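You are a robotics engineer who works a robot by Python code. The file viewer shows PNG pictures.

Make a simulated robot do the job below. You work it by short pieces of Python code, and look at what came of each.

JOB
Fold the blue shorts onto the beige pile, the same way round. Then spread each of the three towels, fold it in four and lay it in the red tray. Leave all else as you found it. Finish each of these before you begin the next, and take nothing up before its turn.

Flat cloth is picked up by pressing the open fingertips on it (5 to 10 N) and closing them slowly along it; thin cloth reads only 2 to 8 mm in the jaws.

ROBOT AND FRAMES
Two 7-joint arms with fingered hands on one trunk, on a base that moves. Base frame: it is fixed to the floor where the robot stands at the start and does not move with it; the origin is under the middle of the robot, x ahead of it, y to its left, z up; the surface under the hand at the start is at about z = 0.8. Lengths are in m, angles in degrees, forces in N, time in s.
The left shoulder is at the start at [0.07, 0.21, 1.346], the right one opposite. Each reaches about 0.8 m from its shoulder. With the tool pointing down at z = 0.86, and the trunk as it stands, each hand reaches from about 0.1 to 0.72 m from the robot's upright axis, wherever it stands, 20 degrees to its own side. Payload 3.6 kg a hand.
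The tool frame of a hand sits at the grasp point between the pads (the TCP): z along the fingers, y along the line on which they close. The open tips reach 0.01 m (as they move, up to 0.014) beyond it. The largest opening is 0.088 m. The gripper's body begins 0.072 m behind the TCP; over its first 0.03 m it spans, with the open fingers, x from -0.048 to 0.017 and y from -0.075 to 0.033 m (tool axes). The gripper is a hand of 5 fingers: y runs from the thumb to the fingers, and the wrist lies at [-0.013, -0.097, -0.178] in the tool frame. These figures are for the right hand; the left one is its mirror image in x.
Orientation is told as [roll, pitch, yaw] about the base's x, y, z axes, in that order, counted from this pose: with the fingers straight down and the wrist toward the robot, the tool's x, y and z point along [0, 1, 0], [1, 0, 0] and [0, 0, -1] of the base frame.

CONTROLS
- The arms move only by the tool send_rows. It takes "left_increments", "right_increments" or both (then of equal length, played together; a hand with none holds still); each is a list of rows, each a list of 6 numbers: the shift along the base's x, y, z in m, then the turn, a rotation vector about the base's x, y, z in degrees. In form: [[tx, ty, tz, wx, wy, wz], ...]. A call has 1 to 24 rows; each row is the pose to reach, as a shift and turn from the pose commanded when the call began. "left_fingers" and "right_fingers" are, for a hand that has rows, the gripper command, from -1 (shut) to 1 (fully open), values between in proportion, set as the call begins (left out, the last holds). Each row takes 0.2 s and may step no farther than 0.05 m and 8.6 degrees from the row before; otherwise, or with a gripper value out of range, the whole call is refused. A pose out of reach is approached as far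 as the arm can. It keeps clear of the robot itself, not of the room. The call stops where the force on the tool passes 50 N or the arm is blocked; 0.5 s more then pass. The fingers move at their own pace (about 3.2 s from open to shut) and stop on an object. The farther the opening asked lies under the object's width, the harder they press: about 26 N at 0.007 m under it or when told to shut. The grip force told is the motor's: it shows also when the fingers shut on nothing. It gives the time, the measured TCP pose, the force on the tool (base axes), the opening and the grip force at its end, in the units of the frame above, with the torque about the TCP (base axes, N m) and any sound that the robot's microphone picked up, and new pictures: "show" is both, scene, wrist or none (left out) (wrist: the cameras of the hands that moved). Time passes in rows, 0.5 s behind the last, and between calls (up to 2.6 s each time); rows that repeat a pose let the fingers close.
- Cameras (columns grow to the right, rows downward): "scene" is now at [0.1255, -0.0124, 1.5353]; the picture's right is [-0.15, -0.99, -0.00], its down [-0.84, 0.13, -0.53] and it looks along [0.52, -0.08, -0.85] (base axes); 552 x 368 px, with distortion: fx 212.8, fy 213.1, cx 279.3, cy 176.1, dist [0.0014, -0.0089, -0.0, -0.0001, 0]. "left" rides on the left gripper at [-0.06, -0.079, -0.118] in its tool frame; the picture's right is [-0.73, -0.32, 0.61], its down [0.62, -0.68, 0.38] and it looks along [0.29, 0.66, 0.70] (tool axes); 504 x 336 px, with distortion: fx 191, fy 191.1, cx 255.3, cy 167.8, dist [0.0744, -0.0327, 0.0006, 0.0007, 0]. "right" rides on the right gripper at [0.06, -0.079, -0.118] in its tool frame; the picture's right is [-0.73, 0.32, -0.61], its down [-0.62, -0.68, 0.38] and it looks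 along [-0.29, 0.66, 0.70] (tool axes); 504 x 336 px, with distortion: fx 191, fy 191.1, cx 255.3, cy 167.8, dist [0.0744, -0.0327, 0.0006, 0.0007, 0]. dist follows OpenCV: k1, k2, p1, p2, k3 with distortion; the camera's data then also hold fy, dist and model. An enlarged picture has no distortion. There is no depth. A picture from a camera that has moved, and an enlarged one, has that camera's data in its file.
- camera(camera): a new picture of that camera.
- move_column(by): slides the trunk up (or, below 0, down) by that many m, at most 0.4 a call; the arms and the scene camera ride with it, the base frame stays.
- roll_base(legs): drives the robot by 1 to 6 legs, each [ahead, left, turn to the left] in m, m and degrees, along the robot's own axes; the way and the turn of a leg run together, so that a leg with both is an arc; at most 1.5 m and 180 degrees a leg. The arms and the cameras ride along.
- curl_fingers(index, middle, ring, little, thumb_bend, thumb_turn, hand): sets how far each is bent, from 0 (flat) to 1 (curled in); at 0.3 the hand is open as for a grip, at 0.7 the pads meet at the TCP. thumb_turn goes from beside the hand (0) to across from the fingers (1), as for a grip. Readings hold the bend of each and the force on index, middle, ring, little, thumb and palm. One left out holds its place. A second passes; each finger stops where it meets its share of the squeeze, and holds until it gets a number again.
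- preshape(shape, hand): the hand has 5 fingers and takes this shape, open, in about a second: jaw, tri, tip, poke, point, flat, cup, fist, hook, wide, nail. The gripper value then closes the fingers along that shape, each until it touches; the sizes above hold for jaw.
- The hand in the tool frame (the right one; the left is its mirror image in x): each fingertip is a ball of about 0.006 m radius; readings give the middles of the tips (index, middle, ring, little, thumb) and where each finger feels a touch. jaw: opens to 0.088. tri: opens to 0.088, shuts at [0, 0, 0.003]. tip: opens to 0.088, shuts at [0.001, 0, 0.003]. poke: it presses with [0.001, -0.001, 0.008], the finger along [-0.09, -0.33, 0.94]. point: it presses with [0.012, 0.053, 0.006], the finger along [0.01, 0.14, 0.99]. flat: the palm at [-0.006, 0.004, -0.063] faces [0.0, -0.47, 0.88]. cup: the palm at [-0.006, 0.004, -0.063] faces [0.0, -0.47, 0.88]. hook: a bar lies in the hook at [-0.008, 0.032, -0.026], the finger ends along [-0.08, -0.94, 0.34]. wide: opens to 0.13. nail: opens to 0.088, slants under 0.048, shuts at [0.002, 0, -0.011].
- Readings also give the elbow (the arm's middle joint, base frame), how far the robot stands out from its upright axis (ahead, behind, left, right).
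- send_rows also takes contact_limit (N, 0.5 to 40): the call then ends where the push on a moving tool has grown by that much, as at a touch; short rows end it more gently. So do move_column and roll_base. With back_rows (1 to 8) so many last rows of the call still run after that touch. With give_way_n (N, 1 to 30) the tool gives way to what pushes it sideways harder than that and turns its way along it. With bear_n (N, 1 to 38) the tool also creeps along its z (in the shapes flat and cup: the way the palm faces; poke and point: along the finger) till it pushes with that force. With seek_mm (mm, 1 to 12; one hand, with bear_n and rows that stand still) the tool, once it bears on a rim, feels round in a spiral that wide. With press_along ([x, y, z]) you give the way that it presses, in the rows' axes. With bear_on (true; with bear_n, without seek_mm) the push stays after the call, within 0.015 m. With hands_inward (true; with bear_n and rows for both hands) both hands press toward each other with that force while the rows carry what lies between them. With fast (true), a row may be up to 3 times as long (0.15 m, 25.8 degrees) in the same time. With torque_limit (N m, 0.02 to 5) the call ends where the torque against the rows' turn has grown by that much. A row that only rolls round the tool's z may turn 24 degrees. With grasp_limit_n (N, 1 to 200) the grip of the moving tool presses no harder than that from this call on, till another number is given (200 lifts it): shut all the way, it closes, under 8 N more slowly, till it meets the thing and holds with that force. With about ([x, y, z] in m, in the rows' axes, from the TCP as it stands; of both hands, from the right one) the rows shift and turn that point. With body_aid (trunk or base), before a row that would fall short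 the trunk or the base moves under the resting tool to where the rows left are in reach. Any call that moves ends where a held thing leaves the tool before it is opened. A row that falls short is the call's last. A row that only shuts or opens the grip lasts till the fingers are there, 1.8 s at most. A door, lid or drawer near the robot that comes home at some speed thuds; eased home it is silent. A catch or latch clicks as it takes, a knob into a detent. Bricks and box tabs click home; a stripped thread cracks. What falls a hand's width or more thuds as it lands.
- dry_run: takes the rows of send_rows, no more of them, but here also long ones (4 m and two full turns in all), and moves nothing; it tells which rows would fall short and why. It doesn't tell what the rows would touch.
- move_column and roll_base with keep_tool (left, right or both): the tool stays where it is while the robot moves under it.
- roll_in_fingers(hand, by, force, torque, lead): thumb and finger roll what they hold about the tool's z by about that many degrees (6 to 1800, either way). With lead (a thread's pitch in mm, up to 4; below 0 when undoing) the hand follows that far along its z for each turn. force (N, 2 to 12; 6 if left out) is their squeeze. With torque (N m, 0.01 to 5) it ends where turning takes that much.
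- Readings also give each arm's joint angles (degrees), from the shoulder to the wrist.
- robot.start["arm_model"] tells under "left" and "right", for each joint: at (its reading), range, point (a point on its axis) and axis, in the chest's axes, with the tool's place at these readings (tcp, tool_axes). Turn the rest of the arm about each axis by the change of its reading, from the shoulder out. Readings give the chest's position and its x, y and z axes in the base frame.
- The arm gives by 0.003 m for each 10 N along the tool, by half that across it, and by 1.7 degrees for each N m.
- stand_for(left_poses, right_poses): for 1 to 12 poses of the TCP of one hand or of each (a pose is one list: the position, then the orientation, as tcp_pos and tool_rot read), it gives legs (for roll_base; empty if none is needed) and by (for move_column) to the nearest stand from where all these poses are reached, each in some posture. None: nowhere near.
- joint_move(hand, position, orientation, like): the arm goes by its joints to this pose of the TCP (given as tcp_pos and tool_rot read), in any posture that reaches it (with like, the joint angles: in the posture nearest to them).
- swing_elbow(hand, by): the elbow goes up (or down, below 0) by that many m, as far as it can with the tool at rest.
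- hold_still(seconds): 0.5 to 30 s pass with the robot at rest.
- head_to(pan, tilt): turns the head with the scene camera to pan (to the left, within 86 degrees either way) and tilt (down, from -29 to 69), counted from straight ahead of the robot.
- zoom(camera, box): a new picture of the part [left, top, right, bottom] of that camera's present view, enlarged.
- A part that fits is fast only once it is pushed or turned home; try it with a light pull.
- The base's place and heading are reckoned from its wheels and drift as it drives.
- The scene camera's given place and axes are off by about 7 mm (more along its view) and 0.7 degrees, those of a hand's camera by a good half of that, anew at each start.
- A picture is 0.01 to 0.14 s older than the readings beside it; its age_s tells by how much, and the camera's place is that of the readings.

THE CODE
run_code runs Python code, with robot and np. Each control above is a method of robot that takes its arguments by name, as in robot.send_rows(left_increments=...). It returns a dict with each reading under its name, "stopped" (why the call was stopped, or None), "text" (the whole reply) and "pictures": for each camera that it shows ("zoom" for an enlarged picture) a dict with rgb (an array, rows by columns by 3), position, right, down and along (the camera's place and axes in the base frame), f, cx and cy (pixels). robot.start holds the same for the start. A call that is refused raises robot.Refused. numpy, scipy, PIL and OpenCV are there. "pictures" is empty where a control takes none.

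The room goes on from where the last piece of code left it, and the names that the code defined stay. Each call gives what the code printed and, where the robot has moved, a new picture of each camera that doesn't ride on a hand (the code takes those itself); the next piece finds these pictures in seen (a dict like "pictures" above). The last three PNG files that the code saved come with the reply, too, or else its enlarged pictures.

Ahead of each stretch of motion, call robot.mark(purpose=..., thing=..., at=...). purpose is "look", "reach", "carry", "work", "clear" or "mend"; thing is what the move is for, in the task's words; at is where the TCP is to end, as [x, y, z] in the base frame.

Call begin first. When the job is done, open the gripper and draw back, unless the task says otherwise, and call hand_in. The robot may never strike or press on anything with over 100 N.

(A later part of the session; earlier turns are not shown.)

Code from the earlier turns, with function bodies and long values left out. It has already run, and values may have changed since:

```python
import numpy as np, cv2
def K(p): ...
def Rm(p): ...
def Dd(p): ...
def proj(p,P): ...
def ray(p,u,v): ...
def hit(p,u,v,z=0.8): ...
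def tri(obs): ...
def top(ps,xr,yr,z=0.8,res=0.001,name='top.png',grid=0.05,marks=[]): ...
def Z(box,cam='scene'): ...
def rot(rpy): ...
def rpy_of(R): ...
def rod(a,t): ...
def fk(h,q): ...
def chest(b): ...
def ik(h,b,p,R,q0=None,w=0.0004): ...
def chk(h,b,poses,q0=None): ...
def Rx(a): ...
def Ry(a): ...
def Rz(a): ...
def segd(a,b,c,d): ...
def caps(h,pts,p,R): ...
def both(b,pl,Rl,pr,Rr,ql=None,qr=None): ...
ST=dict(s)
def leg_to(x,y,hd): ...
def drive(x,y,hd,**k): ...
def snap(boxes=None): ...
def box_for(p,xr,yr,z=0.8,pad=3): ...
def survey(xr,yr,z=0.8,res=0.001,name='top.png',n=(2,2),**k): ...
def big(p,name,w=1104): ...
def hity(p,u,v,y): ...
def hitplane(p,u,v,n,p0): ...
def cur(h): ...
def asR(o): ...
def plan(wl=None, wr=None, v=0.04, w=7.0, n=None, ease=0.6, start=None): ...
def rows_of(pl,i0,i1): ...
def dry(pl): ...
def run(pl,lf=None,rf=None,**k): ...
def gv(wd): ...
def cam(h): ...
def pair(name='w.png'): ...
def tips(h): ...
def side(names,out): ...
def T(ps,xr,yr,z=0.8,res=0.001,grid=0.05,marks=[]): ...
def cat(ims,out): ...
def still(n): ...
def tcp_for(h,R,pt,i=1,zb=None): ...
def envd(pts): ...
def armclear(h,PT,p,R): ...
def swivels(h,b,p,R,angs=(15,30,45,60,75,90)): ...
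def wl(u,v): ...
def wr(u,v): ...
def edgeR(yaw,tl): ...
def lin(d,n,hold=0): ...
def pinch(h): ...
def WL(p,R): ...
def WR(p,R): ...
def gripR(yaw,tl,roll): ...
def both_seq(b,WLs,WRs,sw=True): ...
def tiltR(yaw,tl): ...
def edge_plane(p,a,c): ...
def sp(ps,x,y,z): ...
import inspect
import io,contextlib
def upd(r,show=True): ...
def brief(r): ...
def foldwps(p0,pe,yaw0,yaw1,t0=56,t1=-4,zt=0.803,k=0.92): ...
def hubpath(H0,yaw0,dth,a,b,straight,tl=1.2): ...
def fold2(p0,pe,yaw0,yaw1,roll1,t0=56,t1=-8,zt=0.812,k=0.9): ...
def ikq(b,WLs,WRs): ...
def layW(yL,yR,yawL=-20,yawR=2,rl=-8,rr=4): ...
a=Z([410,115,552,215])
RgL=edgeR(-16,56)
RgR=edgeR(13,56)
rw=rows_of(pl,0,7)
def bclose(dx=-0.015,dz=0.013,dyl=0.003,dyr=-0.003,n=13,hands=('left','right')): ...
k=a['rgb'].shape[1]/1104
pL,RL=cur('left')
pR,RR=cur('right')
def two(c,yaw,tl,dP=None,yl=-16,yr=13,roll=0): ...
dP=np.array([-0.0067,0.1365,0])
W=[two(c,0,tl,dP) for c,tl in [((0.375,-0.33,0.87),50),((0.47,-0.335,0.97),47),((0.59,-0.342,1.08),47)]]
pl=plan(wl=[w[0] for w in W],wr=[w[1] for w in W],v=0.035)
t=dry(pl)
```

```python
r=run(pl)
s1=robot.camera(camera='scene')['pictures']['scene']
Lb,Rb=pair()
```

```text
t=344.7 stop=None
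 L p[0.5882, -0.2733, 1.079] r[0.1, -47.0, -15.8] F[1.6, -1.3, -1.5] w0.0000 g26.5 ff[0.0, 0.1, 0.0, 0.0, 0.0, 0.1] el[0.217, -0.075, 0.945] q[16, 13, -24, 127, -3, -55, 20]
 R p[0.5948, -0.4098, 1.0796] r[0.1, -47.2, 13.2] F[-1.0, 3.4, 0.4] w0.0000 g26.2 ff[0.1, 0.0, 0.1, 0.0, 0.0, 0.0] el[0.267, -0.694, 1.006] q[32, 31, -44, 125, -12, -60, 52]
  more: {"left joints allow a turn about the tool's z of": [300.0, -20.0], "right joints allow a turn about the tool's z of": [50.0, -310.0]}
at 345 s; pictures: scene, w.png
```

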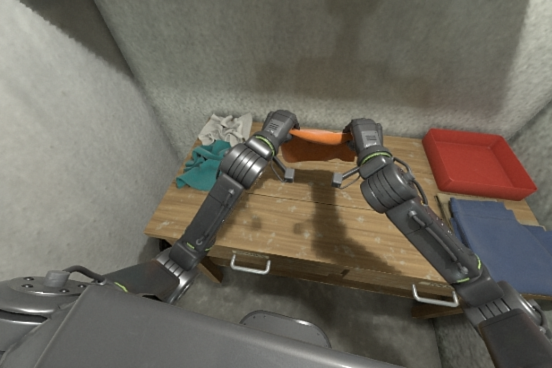

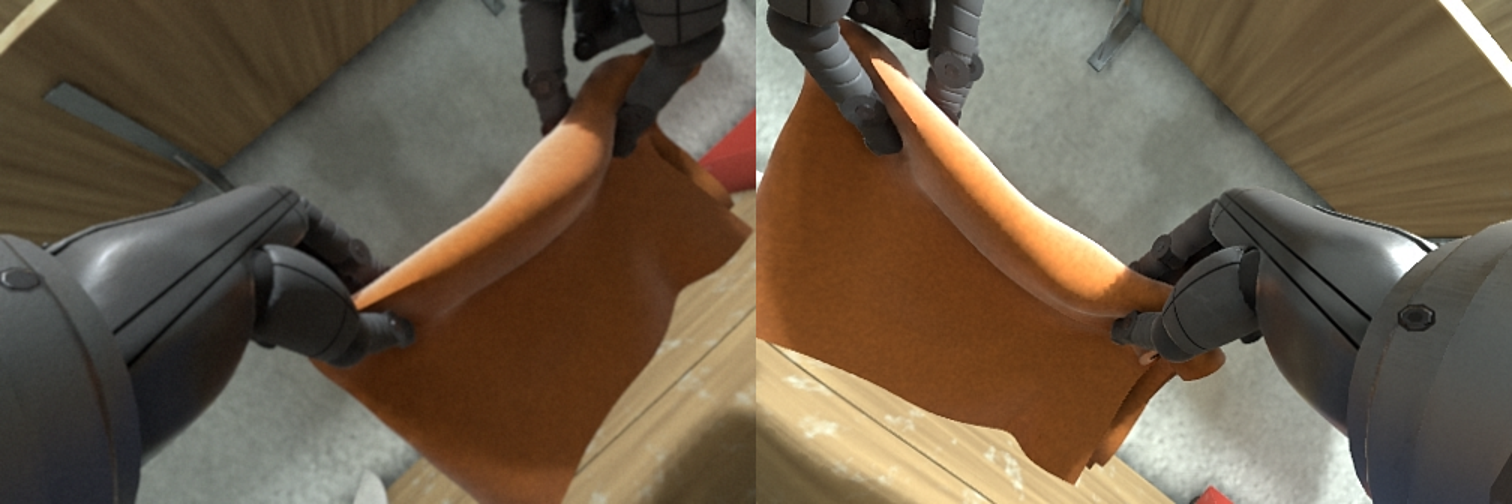

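```python
r=drive(0.116,-0.562,-15)
print(r['stopped'])
r=robot.move_column(by=-0.065); upd(r)
print(ST['robot x, y, heading'],ST['chest position'],ST['stands out'])
s1=robot.camera(camera='scene')['pictures']['scene']; big(s1,'s.png',1104)
Lb,Rb=pair()
```

```text
t=347.6 stop=None
 L p[0.6718, -0.6388, 1.0788] r[0.1, -47.0, -30.6] F[1.4, -2.1, -1.2] w0.0000 g25.7 ff[0.1, 0.1, 0.0, 0.0, 0.0, 0.0] el[0.364, -0.353, 0.945] q[16, 13, -24, 127, -3, -55, 20]
 R p[0.6434, -0.7724, 1.0795] r[0.0, -47.2, -1.6] F[-0.4, 3.8, 0.6] w0.0000 g26.4 ff[0.0, 0.0, 0.1, 0.0, 0.0, 0.1] el[0.254, -0.964, 1.006] q[32, 31, -44, 125, -12, -59, 52]
 base [0.1211, -0.5616, -15.1] [0.58, 0.27, 0.33, 0.43] [0.1224, -0.5642, 1.2264]
None
t=349.1 stop=None
 L p[0.6719, -0.6392, 1.0147] r[0.1, -47.0, -30.6] F[1.0, -2.4, -1.2] w0.0000 g25.6 ff[0.0, 0.0, 0.1, 0.0, 0.0, 0.1] el[0.364, -0.354, 0.879] q[16, 13, -24, 127, -3, -55, 20]
 R p[0.6434, -0.7728, 1.0151] r[0.1, -47.2, -1.6] F[-0.1, 3.9, 1.2] w0.0000 g26.2 ff[0.0, 0.1, 0.0, 0.0, 0.0, 0.0] el[0.254, -0.963, 0.941] q[32, 31, -44, 125, -12, -60, 52]
[0.1211, -0.5615, -15.1] [0.1222, -0.5645, 1.1611] [0.58, 0.27, 0.33, 0.42]
at 350 s; pictures: scene, s.png, w.png
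```

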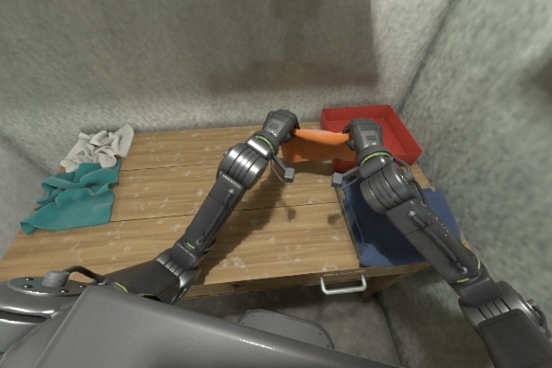

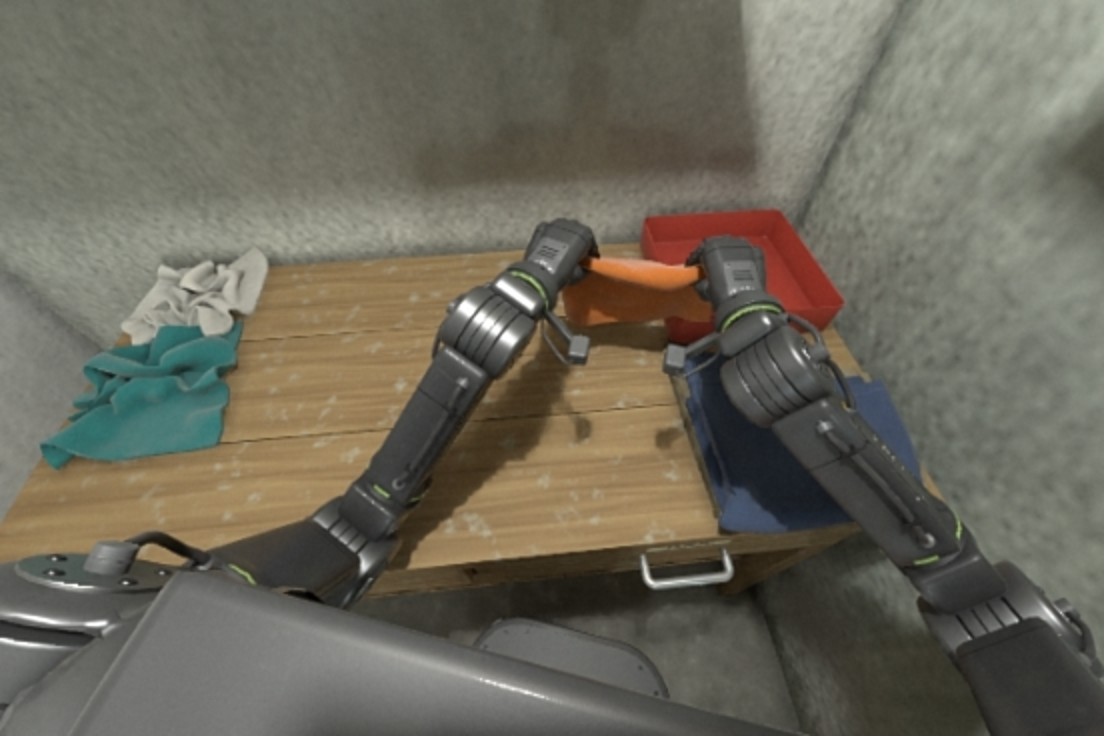

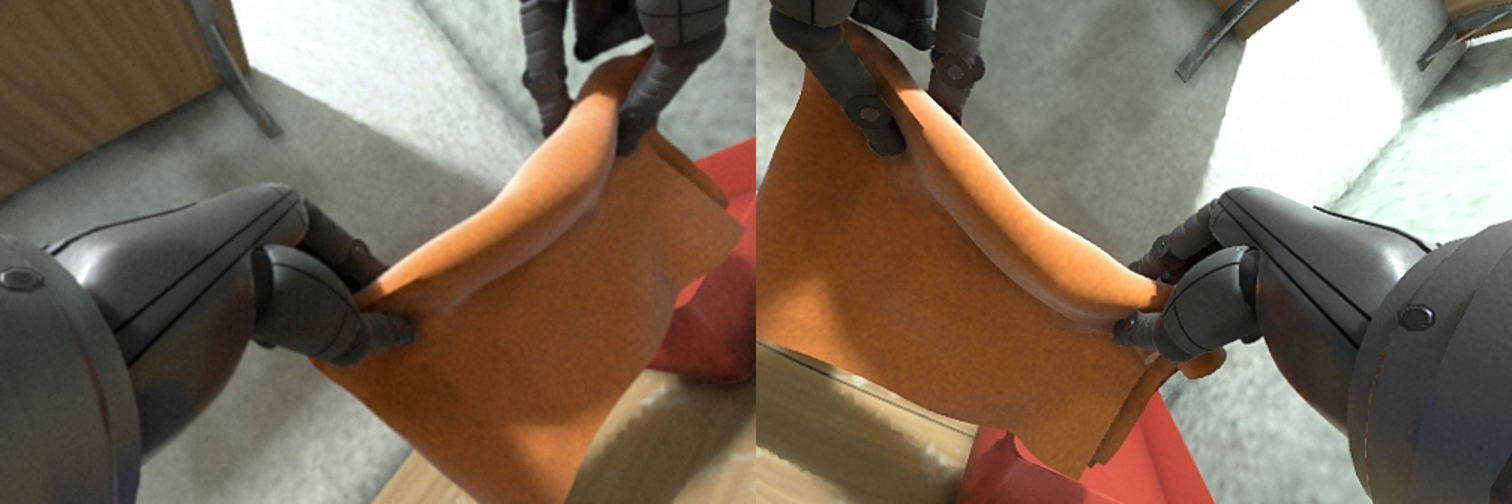

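```python
a=Z([310,95,435,180]); big(a,'z.png',1104)
for nm,(u,v),z in [('rim FL',(643,218),0.867),('rim FR',(780,210),0.867),('rim NR',(843,303),0.867),('base NL',(668,343),0.80)]:
    print(nm,np.round(hit(s1,u/2,v/2,z),3))
print('hem R corner',tri([wl(745,222),wr(1078,478)]))
print('hem L corner',np.round(hitplane(s1,577/2,325/2,np.array([0,0,1.]),np.array([0,0,0.91])),3))
dP=np.array([-0.0067,0.1365,0])
def lay(yc,x0,z1,yaw=-1,yl=-21,yr=8):
    return [two(c,yw,tl,dP,yl=l_,yr=r_,roll=ro) for c,yw,tl,l_,r_,ro in [((0.75,yc+0.09,1.02),-7,50,-18,11,1),((x0,yc,1.0),yaw,56,yl,yr,3),((x0+0.003,yc,0.93),yaw,54,yl,yr,3),((x0-0.03,yc,0.88),yaw,38,yl,yr,4),((x0-0.07,yc,z1),yaw,18,yl,yr,5)]]
W=lay(-0.915,0.845,0.84)
pl=plan(wl=[w[0] for w in W],wr=[w[1] for w in W],v=0.035)
t=dry(pl)
both_seq((0.121,-0.5615,-15.1,1.161),[w[0] for w in W],[w[1] for w in W],sw=False)
```

```text
rim FL [ 0.955 -0.784  0.867]
rim FR [ 0.967 -1.06   0.867]
rim NR [ 0.71  -1.065  0.867]
base NL [ 0.696 -0.791  0.8  ]
hem R corner [ 0.6389 -0.8091  0.9253]
hem L corner [ 0.648 -0.629  0.91 ]
dry N=19: left hand would fall short: row 12 (row 12: the arm is stretched; short by 0.009 m and 0.0 degrees; the last pose is in reach with the trunk moved by -0.15 m; with body_aid the robot looks for a place from which the rows are in reach)
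right hand would fall short: row 12, 13 (row 12: the arm is stretched; short by 0.014 m and 0.0 degrees; another posture of the arm reaches the last pose; with body_aid the robot looks for a place from which the rows are in reach)
L 0.000 0.0 [ 31  -7 -27  94 -24 -43  28] [ 0.4  -0.48  0.92] | R 0.000 0.0 [ 47  40 -46  95   7 -25  51] [ 0.27 -1.01  1.01] clear 0.048
L 0.000 0.0 [ 57 -15 -39  40 -66 -29  91] [ 0.47 -0.54  1.02] | R 0.000 0.0 [ 66  26 -59  39   4  16  60] [ 0.36 -0.96  1.06] clear 0.049
L 0.002 0.2 [ 63 -20 -54  12 -82 -30 129] [ 0.46 -0.57  1.05] | R 0.003 0.6 [ 67  14 -59  12   5  31  55] [ 0.4  -0.91  1.06] clear 0.049
L 0.000 0.0 [ 55 -15 -50  33 -42 -31  84] [ 0.46 -0.54  1.01] | R 0.000 0.0 [ 67  26 -83  33   4  16  77] [ 0.37 -0.96  1.05] clear 0.051
L 0.000 0.0 [ 55 -16 -45  36 -10 -41  53] [ 0.46 -0.54  1.01] | R 0.000 0.0 [  82   26 -124   39    1   16  112] [ 0.38 -0.97  1.1 ] clear 0.049
at 351 s; pictures: scene, z.png
```

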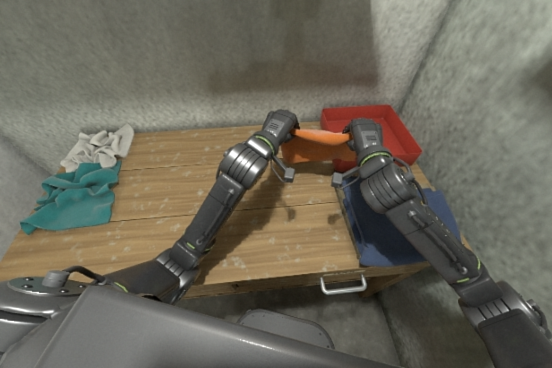

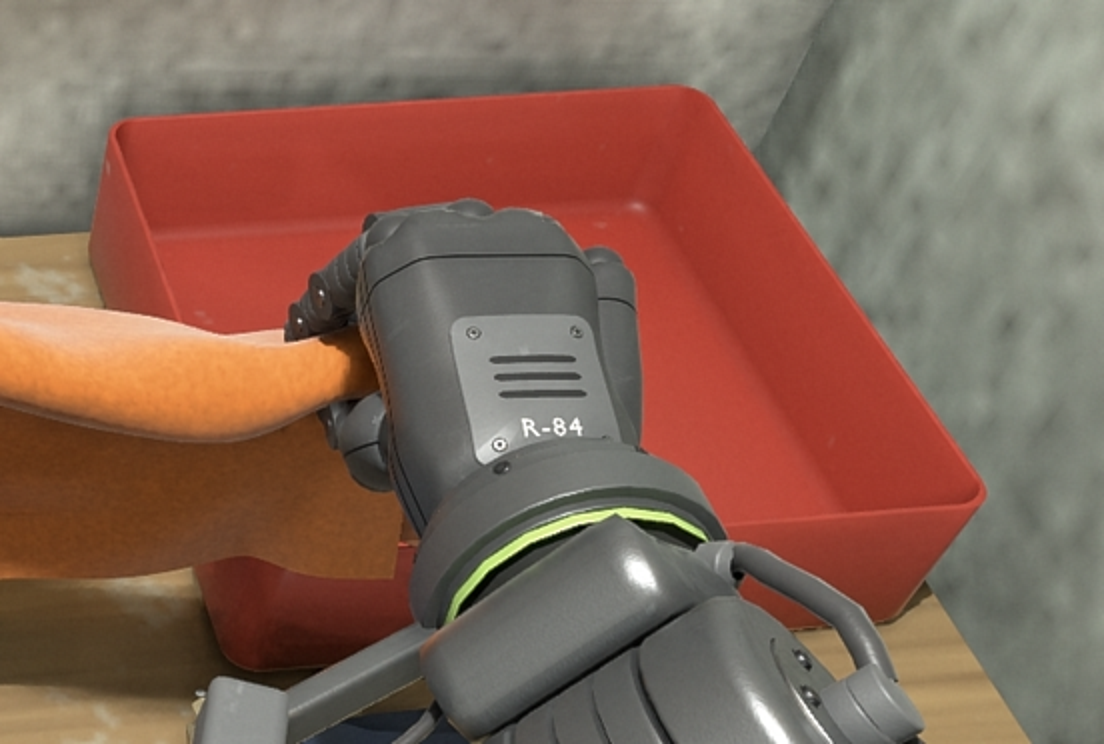

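```python
for x0 in (0.86,0.87,0.88):
  for yl,yr in ((-27,1),(-32,-4)):
    W=[two(c,yw,tl,dP,yl=l_,yr=r_,roll=ro) for c,yw,tl,l_,r_,ro in [((0.76,-0.83,1.025),-7,49,-20,8,0),((x0,-0.917,1.005),0,50,yl,yr,0)]]
    pl=plan(wl=[w[0] for w in W],wr=[w[1] for w in W],v=0.035)
    with contextlib.redirect_stdout(io.StringIO()):
        t=dry(pl)
    print(x0,yl,yr,[x[:130] for x in t.split('\n')])
b_=Z([230,270,400,368]); big(b_,'z2.png',1104)
```

```text
0.86 -27 1 ['every row is in reach']
0.86 -32 -4 ['every row is in reach']
0.87 -27 1 ['every row is in reach']
0.87 -32 -4 ['every row is in reach']
0.88 -27 1 ['every row is in reach']
0.88 -32 -4 ['every row is in reach']
at 351 s; pictures: scene, z2.png
```

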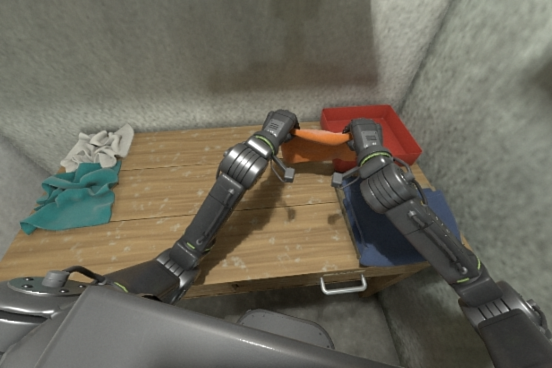

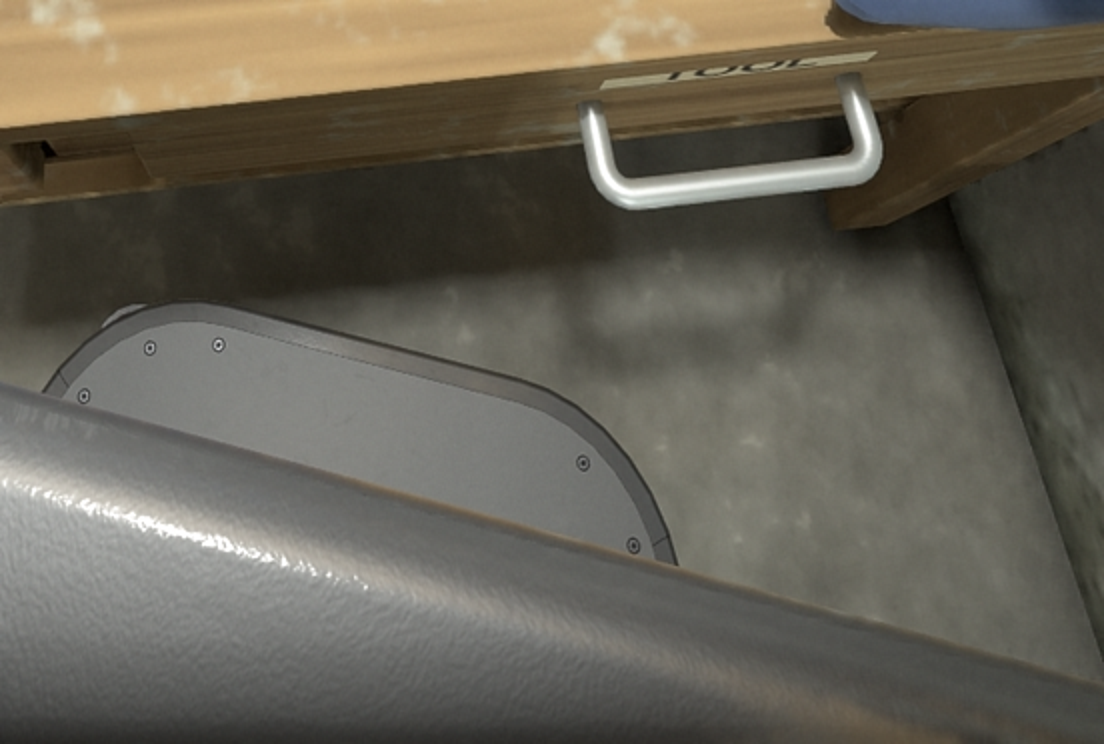

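```python
W=[two(c,yw,tl,dP,yl=l_,yr=r_,roll=ro) for c,yw,tl,l_,r_,ro in [((0.75,-0.82,1.03),-7,49,-20,8,0),((0.885,-0.919,1.008),0,50,-27,1,0)]]
pl=plan(wl=[w[0] for w in W],wr=[w[1] for w in W],v=0.03)
t=dry(pl)
if 'every row' in t:
    r=run(pl)
    r=robot.move_column(by=-0.07); upd(r); print(ST['chest position'])
    Lb,Rb=pair()
    a=Z([300,80,450,190]); big(a,'z.png',1104)
```

```text
dry N=13: left hand would fall short: row 13 (row 13: the arm is stretched; short by 0.006 m and 0.0 degrees; the last pose is in reach with the trunk moved by -0.05 m; with body_aid the robot looks for a place from which the rows are in reach)
right hand would fall short: row 13 (row 13: the arm is stretched; short by 0.008 m and 0.0 degrees; the last pose is in reach with the trunk moved by -0.05 m; with body_aid the robot looks for a place from which the rows are in reach)
at 351 s; pictures: scene
```

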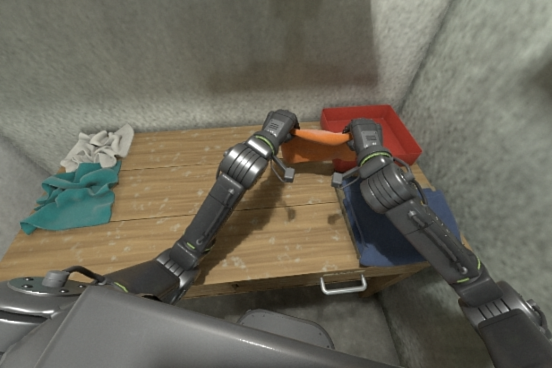

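```python
W=[two(c,yw,tl,dP,yl=l_,yr=r_,roll=ro) for c,yw,tl,l_,r_,ro in [((0.75,-0.82,1.03),-7,49,-20,8,0),((0.876,-0.919,1.008),0,50,-27,1,0)]]
pl=plan(wl=[w[0] for w in W],wr=[w[1] for w in W],v=0.03)
t=dry(pl)
if 'every row' in t:
    r=run(pl)
    r=robot.move_column(by=-0.07); upd(r); print(ST['chest position'])
    Lb,Rb=pair()
    a=Z([300,80,450,190]); big(a,'z.png',1104)
```

```text
dry N=13: every row is in reach
t=353.9 stop=None
 L p[0.8743, -0.8534, 1.006] r[-0.1, -49.7, -27.1] F[2.0, -1.2, -1.1] w0.0000 g26.3 ff[0.0, 0.1, 0.0, 0.0, 0.0, 0.0] el[0.485, -0.555, 1.091] q[73, -16, -57, 19, -44, -20, 95]
 R p[0.882, -0.9892, 1.0065] r[0.2, -50.0, 0.9] F[-0.7, 3.4, 0.2] w0.0000 g26.2 ff[0.0, 0.1, 0.1, 0.1, 0.0, 0.0] el[0.407, -0.915, 1.105] q[80, 16, -92, 18, 34, 16, 57]
  more: {"left joints allow a turn about the tool's z of": [30.0, 0.0], "right joints allow a turn about the tool's z of": [0.0, 0.0]}
t=355.5 stop=None
 L p[0.8737, -0.853, 0.9368] r[0.2, -50.0, -27.2] F[1.9, -1.2, -1.1] w0.0000 g26.2 ff[0.0, 0.0, 0.1, 0.0, 0.0, 0.0] el[0.485, -0.555, 1.021] q[72, -16, -56, 19, -46, -20, 95]
 R p[0.8819, -0.9888, 0.9371] r[0.1, -50.0, 0.9] F[0.0, 3.4, 0.8] w0.0000 g26.0 ff[0.0, 0.0, 0.0, 0.0, 0.0, 0.0] el[0.407, -0.914, 1.035] q[79, 15, -90, 18, 30, 15, 58]
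[0.1237, -0.5658, 1.0922]
at 356 s; pictures: scene, w.png, z.png
```

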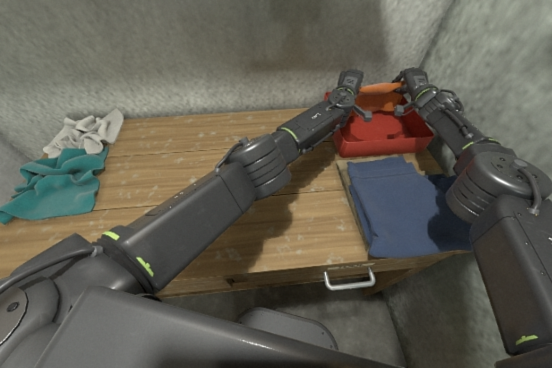

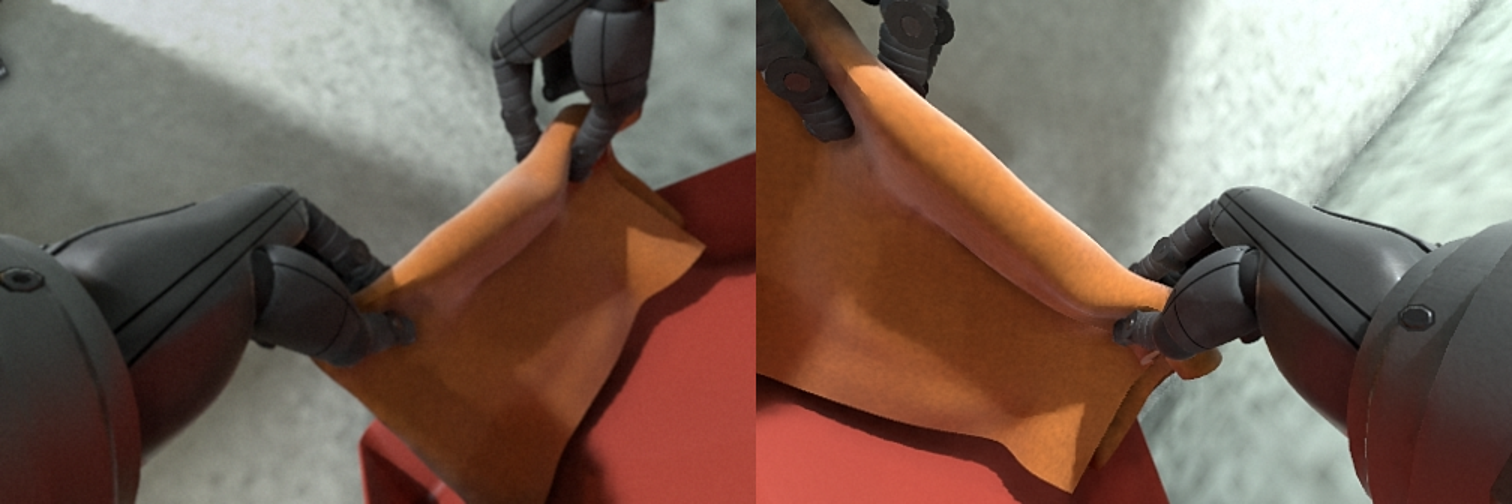

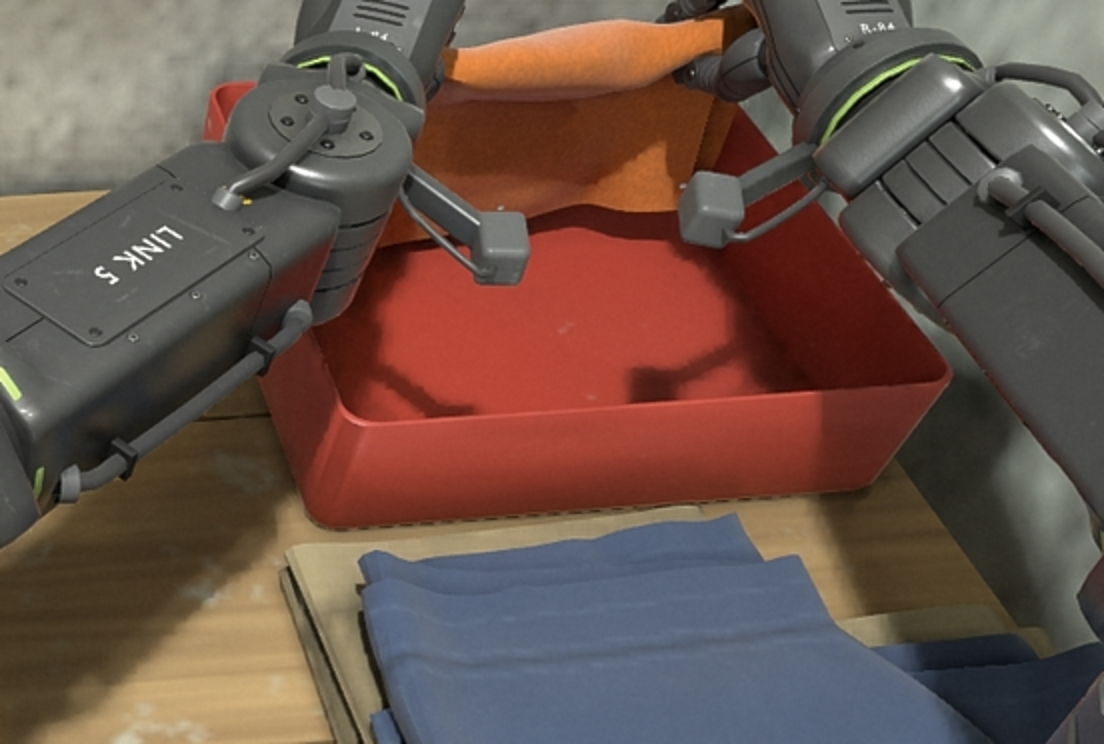

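```python
print('hem R corner',tri([wl(703,247),wr(1072,492)]))
W=[two(c,yw,tl,dP,yl=l_,yr=r_,roll=ro) for c,yw,tl,l_,r_,ro in [((0.866,-0.919,0.908),0,45,-26,2,0),((0.842,-0.92,0.888),0,38,-24,4,1),((0.812,-0.921,0.862),0,27,-22,6,2),((0.782,-0.922,0.838),0,18,-20,8,3)]]
pl=plan(wl=[w[0] for w in W],wr=[w[1] for w in W],v=0.018)
t=dry(pl)
both_seq((0.121,-0.5615,-15.1,1.092),[w[0] for w in W],[w[1] for w in W],sw=False)
if 'every row' in t:
    r=run(pl)
    Lb,Rb=pair()
    a=Z([300,80,450,190]); big(a,'z.png',1104)
```

```text
hem R corner [ 0.8846 -1.0295  0.8382]
dry N=10: every row is in reach
L 0.000 0.0 [ 70 -16 -55  21 -35 -22  83] [ 0.48 -0.55  1.01] | R 0.000 0.0 [ 79  18 -97  23  29  13  64] [ 0.4  -0.93  1.03] clear 0.046
L 0.000 0.0 [ 66 -13 -54  33 -19 -33  67] [ 0.49 -0.54  0.99] | R 0.000 0.0 [  83   25 -109   36   29   10   74] [ 0.39 -0.96  1.05] clear 0.045
L 0.000 0.0 [ 64 -14 -52  38  -7 -43  56] [ 0.48 -0.54  0.98] | R 0.000 0.0 [  92   25 -133   42   29   13   93] [ 0.38 -0.97  1.08] clear 0.043
L 0.000 0.0 [ 62 -15 -51  40  -1 -51  52] [ 0.48 -0.55  0.97] | R 0.000 0.0 [  96   24 -145   45   24   18  105] [ 0.38 -0.97  1.1 ] clear 0.041
t=358.7 stop=None
 L p[0.7771, -0.8532, 0.8382] r[-3.2, -19.1, -19.1] F[1.2, -2.2, -0.2] w0.0000 g26.0 ff[0.0, 0.1, 0.1, 0.0, 0.0, 0.0] el[0.502, -0.526, 1.015] q[75, -8, -85, 43, 24, -50, 71]
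 R p[0.7831, -0.9895, 0.8378] r[2.9, -18.7, 7.0] F[0.8, 3.3, -0.1] w0.0000 g26.0 ff[0.1, 0.0, 0.1, 0.0, 0.1, 0.0] el[0.377, -0.972, 1.105] q[97, 26, -144, 49, 22, 15, 105]
  more: {"left joints allow a turn about the tool's z of": [30.0, -20.0], "right joints allow a turn about the tool's z of": [10.0, -20.0]}
at 359 s; pictures: scene, w.png, z.png
```

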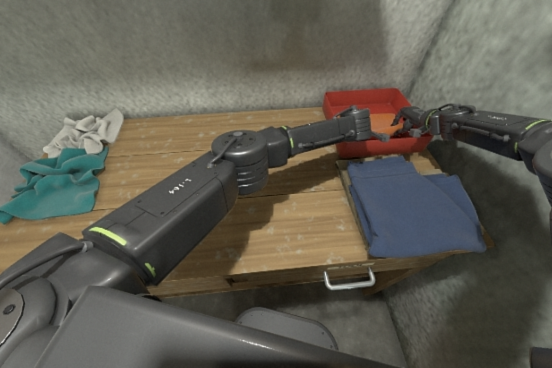

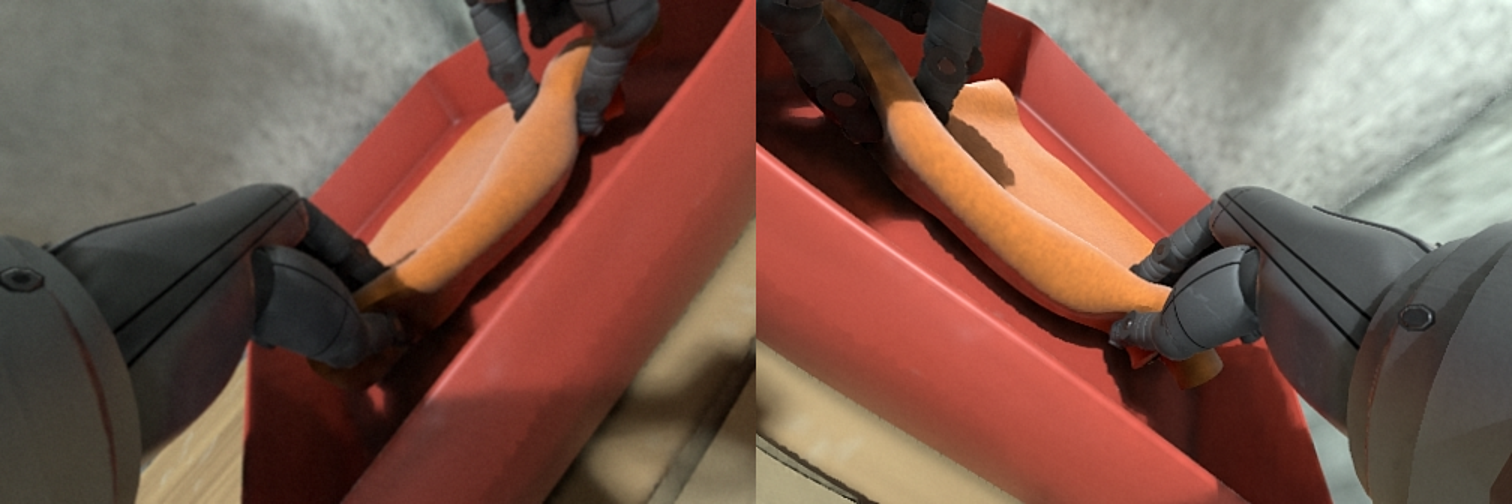

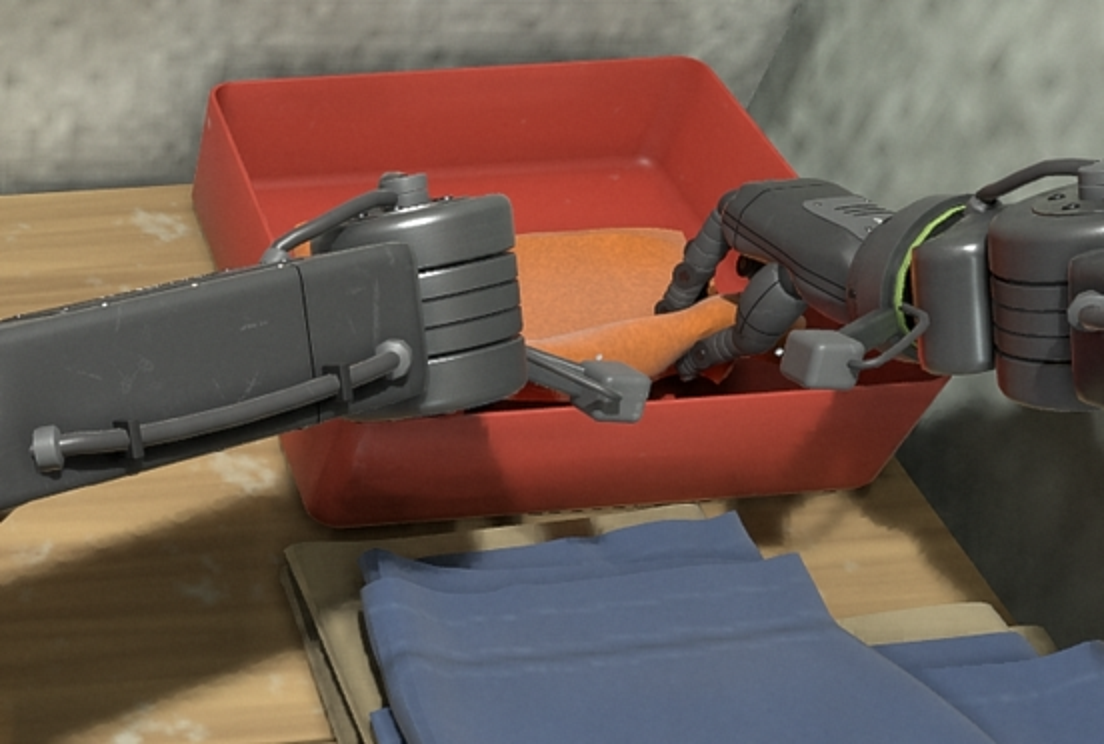

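```python
robot.mark(purpose='clear',thing='orange towel in the red tray',at=[0.75,-0.99,0.95])
W=[two(c,yw,tl,dP,yl=l_,yr=r_,roll=ro) for c,yw,tl,l_,r_,ro in [((0.768,-0.922,0.848),0,12,-20,8,3)]]
pl=plan(wl=[w[0] for w in W],wr=[w[1] for w in W],n=7)
t=dry(pl)
if 'every row' in t:
    r=run(pl,lf=gv(0.046),rf=gv(0.046))
    W=[two(c,yw,tl,dP+np.array([0,dd,0]),yl=l_,yr=r_,roll=ro) for c,yw,tl,l_,r_,ro,dd in [((0.76,-0.922,0.885),0,16,-20,8,3,0),((0.745,-0.905,0.965),0,32,-24,5,2,0.03)]]
    pl=plan(wl=[w[0] for w in W],wr=[w[1] for w in W],v=0.03)
    t=dry(pl)
    if 'every row' in t:
        r=run(pl)
        r=robot.move_column(by=0.2); upd(r); print(ST['chest position'])
    Lb,Rb=pair()
    s1=robot.camera(camera='scene')['pictures']['scene']; big(s1,'s.png',1104)
```

```text
dry N=7: every row is in reach
t=361.1 stop=None
 L p[0.7637, -0.8509, 0.8491] r[-2.9, -13.0, -19.1] F[0.6, -0.5, -0.5] w0.0464 g0.0 ff[0.0, 0.1, 0.0, 0.0, 0.0, 0.0] el[0.504, -0.527, 1.025] q[76, -9, -82, 44, 32, -55, 64]
 R p[0.7695, -0.9884, 0.8488] r[3.1, -12.0, 7.3] F[0.2, 0.4, -0.6] w0.0480 g0.2 ff[0.1, 0.0, 0.1, 0.0, 0.0, 0.1] el[0.378, -0.968, 1.126] q[102, 24, -148, 50, 4, 19, 126]
  more: {"left joints allow a turn about the tool's z of": [40.0, -20.0], "right joints allow a turn about the tool's z of": [0.0, -20.0]}
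dry N=5: every row is in reach
t=362.7 stop=None
 L p[0.7414, -0.8215, 0.965] r[-2.0, -32.8, -23.0] F[1.2, -0.2, -0.6] w0.0464 g0.1 ff[0.0, 0.1, 0.0, 0.0, 0.1, 0.1] el[0.542, -0.443, 1.062] q[84, 8, -88, 81, 17, -65, 81]
 R p[0.7486, -0.9888, 0.9655] r[2.2, -32.1, 4.1] F[-0.6, 1.7, -0.1] w0.0476 g0.0 ff[0.0, 0.0, 0.0, 0.0, 0.0, 0.0] el[0.296, -1.034, 1.168] q[114, 44, -135, 80, -10, -3, 126]
  more: {"left joints allow a turn about the tool's z of": [50.0, -70.0], "right joints allow a turn about the tool's z of": [140.0, -70.0]}
t=365.8 stop=None
 L p[0.7413, -0.8218, 1.1645] r[-2.0, -32.7, -23.0] F[1.1, -0.3, -0.8] w0.0464 g0.0 ff[0.0, 0.0, 0.0, 0.0, 0.1, 0.1] el[0.542, -0.442, 1.265] q[85, 8, -88, 82, 17, -65, 82]
 R p[0.749, -0.9891, 1.165] r[2.3, -32.0, 4.1] F[-0.3, 1.4, 0.3] w0.0476 g0.1 ff[0.0, 0.1, 0.2, 0.0, 0.0, 0.1] el[0.296, -1.036, 1.366] q[113, 44, -134, 80, -2, -3, 118]
[0.1242, -0.5664, 1.2914]
at 366 s; pictures: scene, w.png, s.png
```

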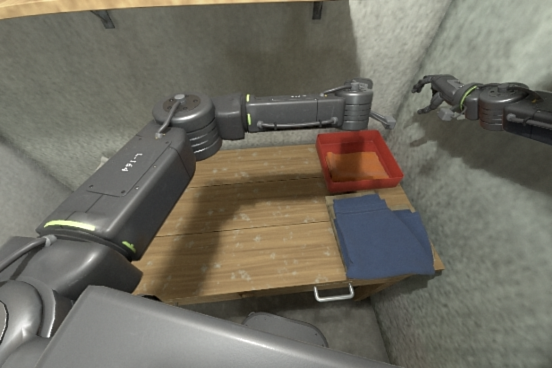

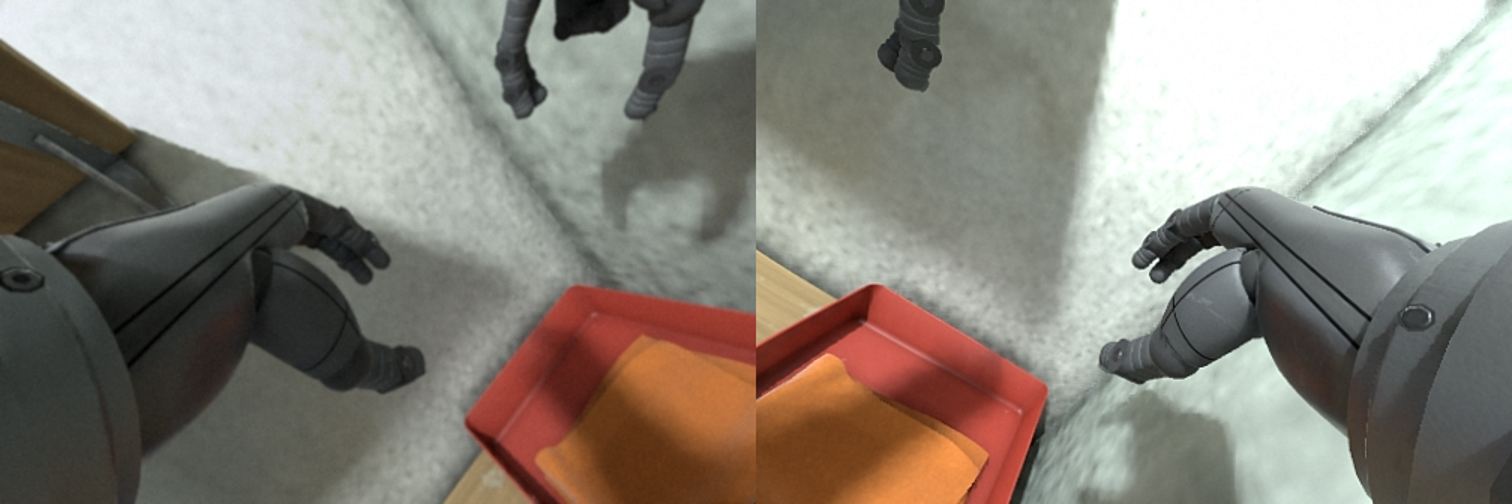

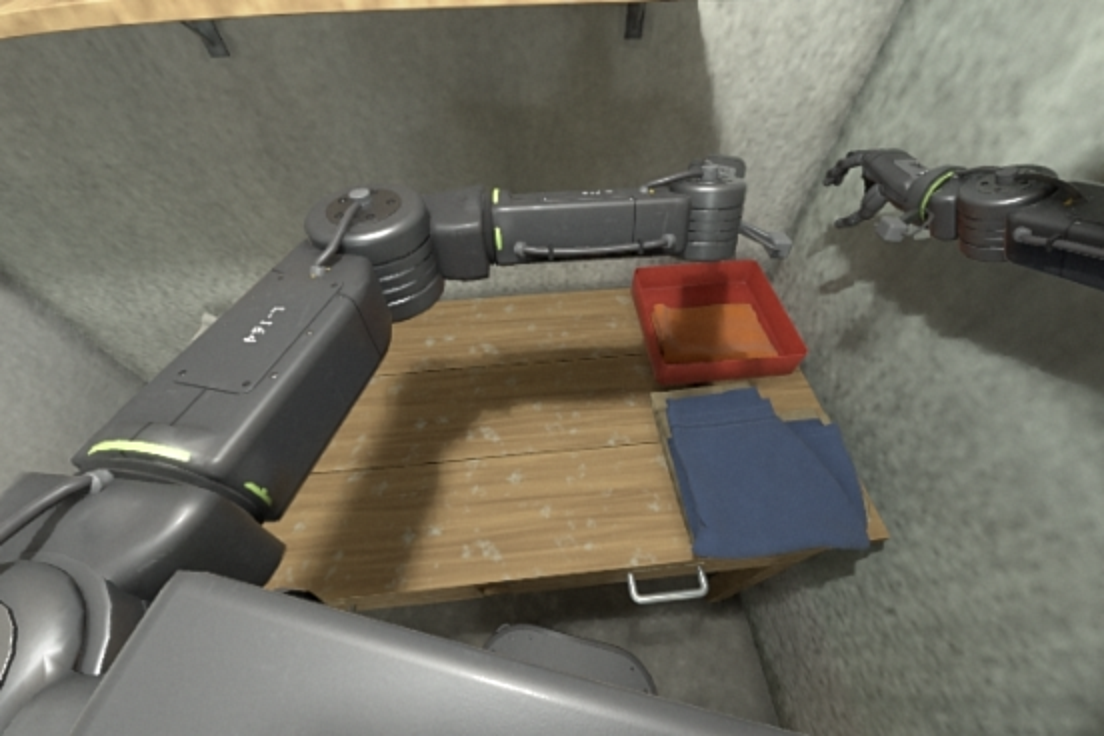

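```python
a=Z([305,120,415,200]); big(a,'z.png',1104)
ps,raw=survey((0.65,1.0),(-1.1,-0.74),z=0.82,res=0.0005,n=(1,1))
```

```text
at 366 s; pictures: z.png, top.png
```

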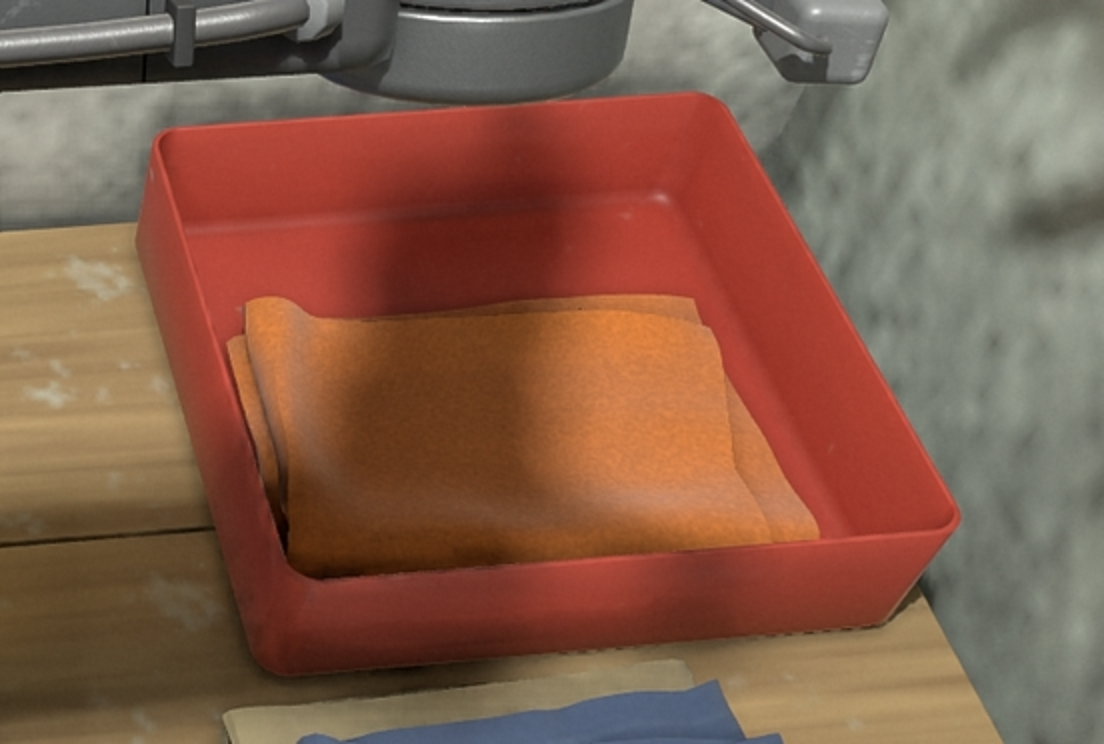

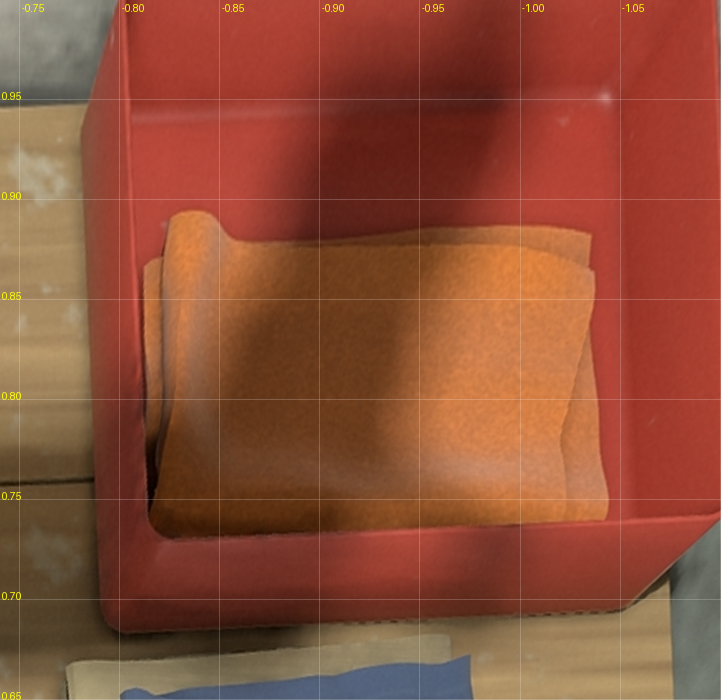

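```python
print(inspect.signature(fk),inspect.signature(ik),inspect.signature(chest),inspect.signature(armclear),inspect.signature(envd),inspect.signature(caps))
qR=np.array(ST['right_joint angles']); qL=np.array(ST['left_joint angles'])
o=fk('right',qR); print(type(o),len(o)); 
for x in o: print(np.round(x,3))
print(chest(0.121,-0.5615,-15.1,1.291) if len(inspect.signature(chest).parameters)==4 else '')
```

```text
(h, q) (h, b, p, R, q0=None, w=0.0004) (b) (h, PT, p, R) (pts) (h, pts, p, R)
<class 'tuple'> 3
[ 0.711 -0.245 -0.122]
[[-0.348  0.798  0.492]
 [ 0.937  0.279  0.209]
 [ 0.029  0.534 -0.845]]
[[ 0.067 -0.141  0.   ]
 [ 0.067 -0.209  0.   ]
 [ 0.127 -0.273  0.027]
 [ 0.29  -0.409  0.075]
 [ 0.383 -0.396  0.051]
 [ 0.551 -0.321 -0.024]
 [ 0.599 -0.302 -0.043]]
at 366 s; pictures: none, as the robot has not moved
```

```python
robot.mark(purpose='reach',thing='white towel',at=[0.78,-0.05,0.83])
r=drive(0.09,-0.15,8)
s1=robot.camera(camera='scene')['pictures']['scene']; big(s1,'s.png',1104)
Lb,Rb=pair()
ps,raw=survey((0.45,1.02),(-0.2,0.24),z=0.81,res=0.0005)
```

```text
t=369.1 stop=None
 L p[0.7611, -0.1424, 1.1652] r[-2.0, -32.7, -0.1] F[0.9, 0.5, -0.3] w0.0464 g0.0 ff[0.1, 0.0, 0.0, 0.0, 0.0, 0.0] el[0.431, 0.131, 1.265] q[85, 8, -88, 82, 17, -65, 82]
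 R p[0.8333, -0.2935, 1.1653] r[2.3, -32.1, 26.9] F[-0.5, 1.0, 0.3] w0.0476 g0.0 ff[0.1, 0.0, 0.0, 0.1, 0.0, 0.0] el[0.434, -0.512, 1.366] q[114, 44, -134, 80, -2, -3, 118]
 base [0.0897, -0.1458, 7.8] [0.76, 0.27, 0.28, 0.49] [0.0935, -0.1465, 1.2914]
at 369 s; pictures: scene, s.png, w.png, top.png
```

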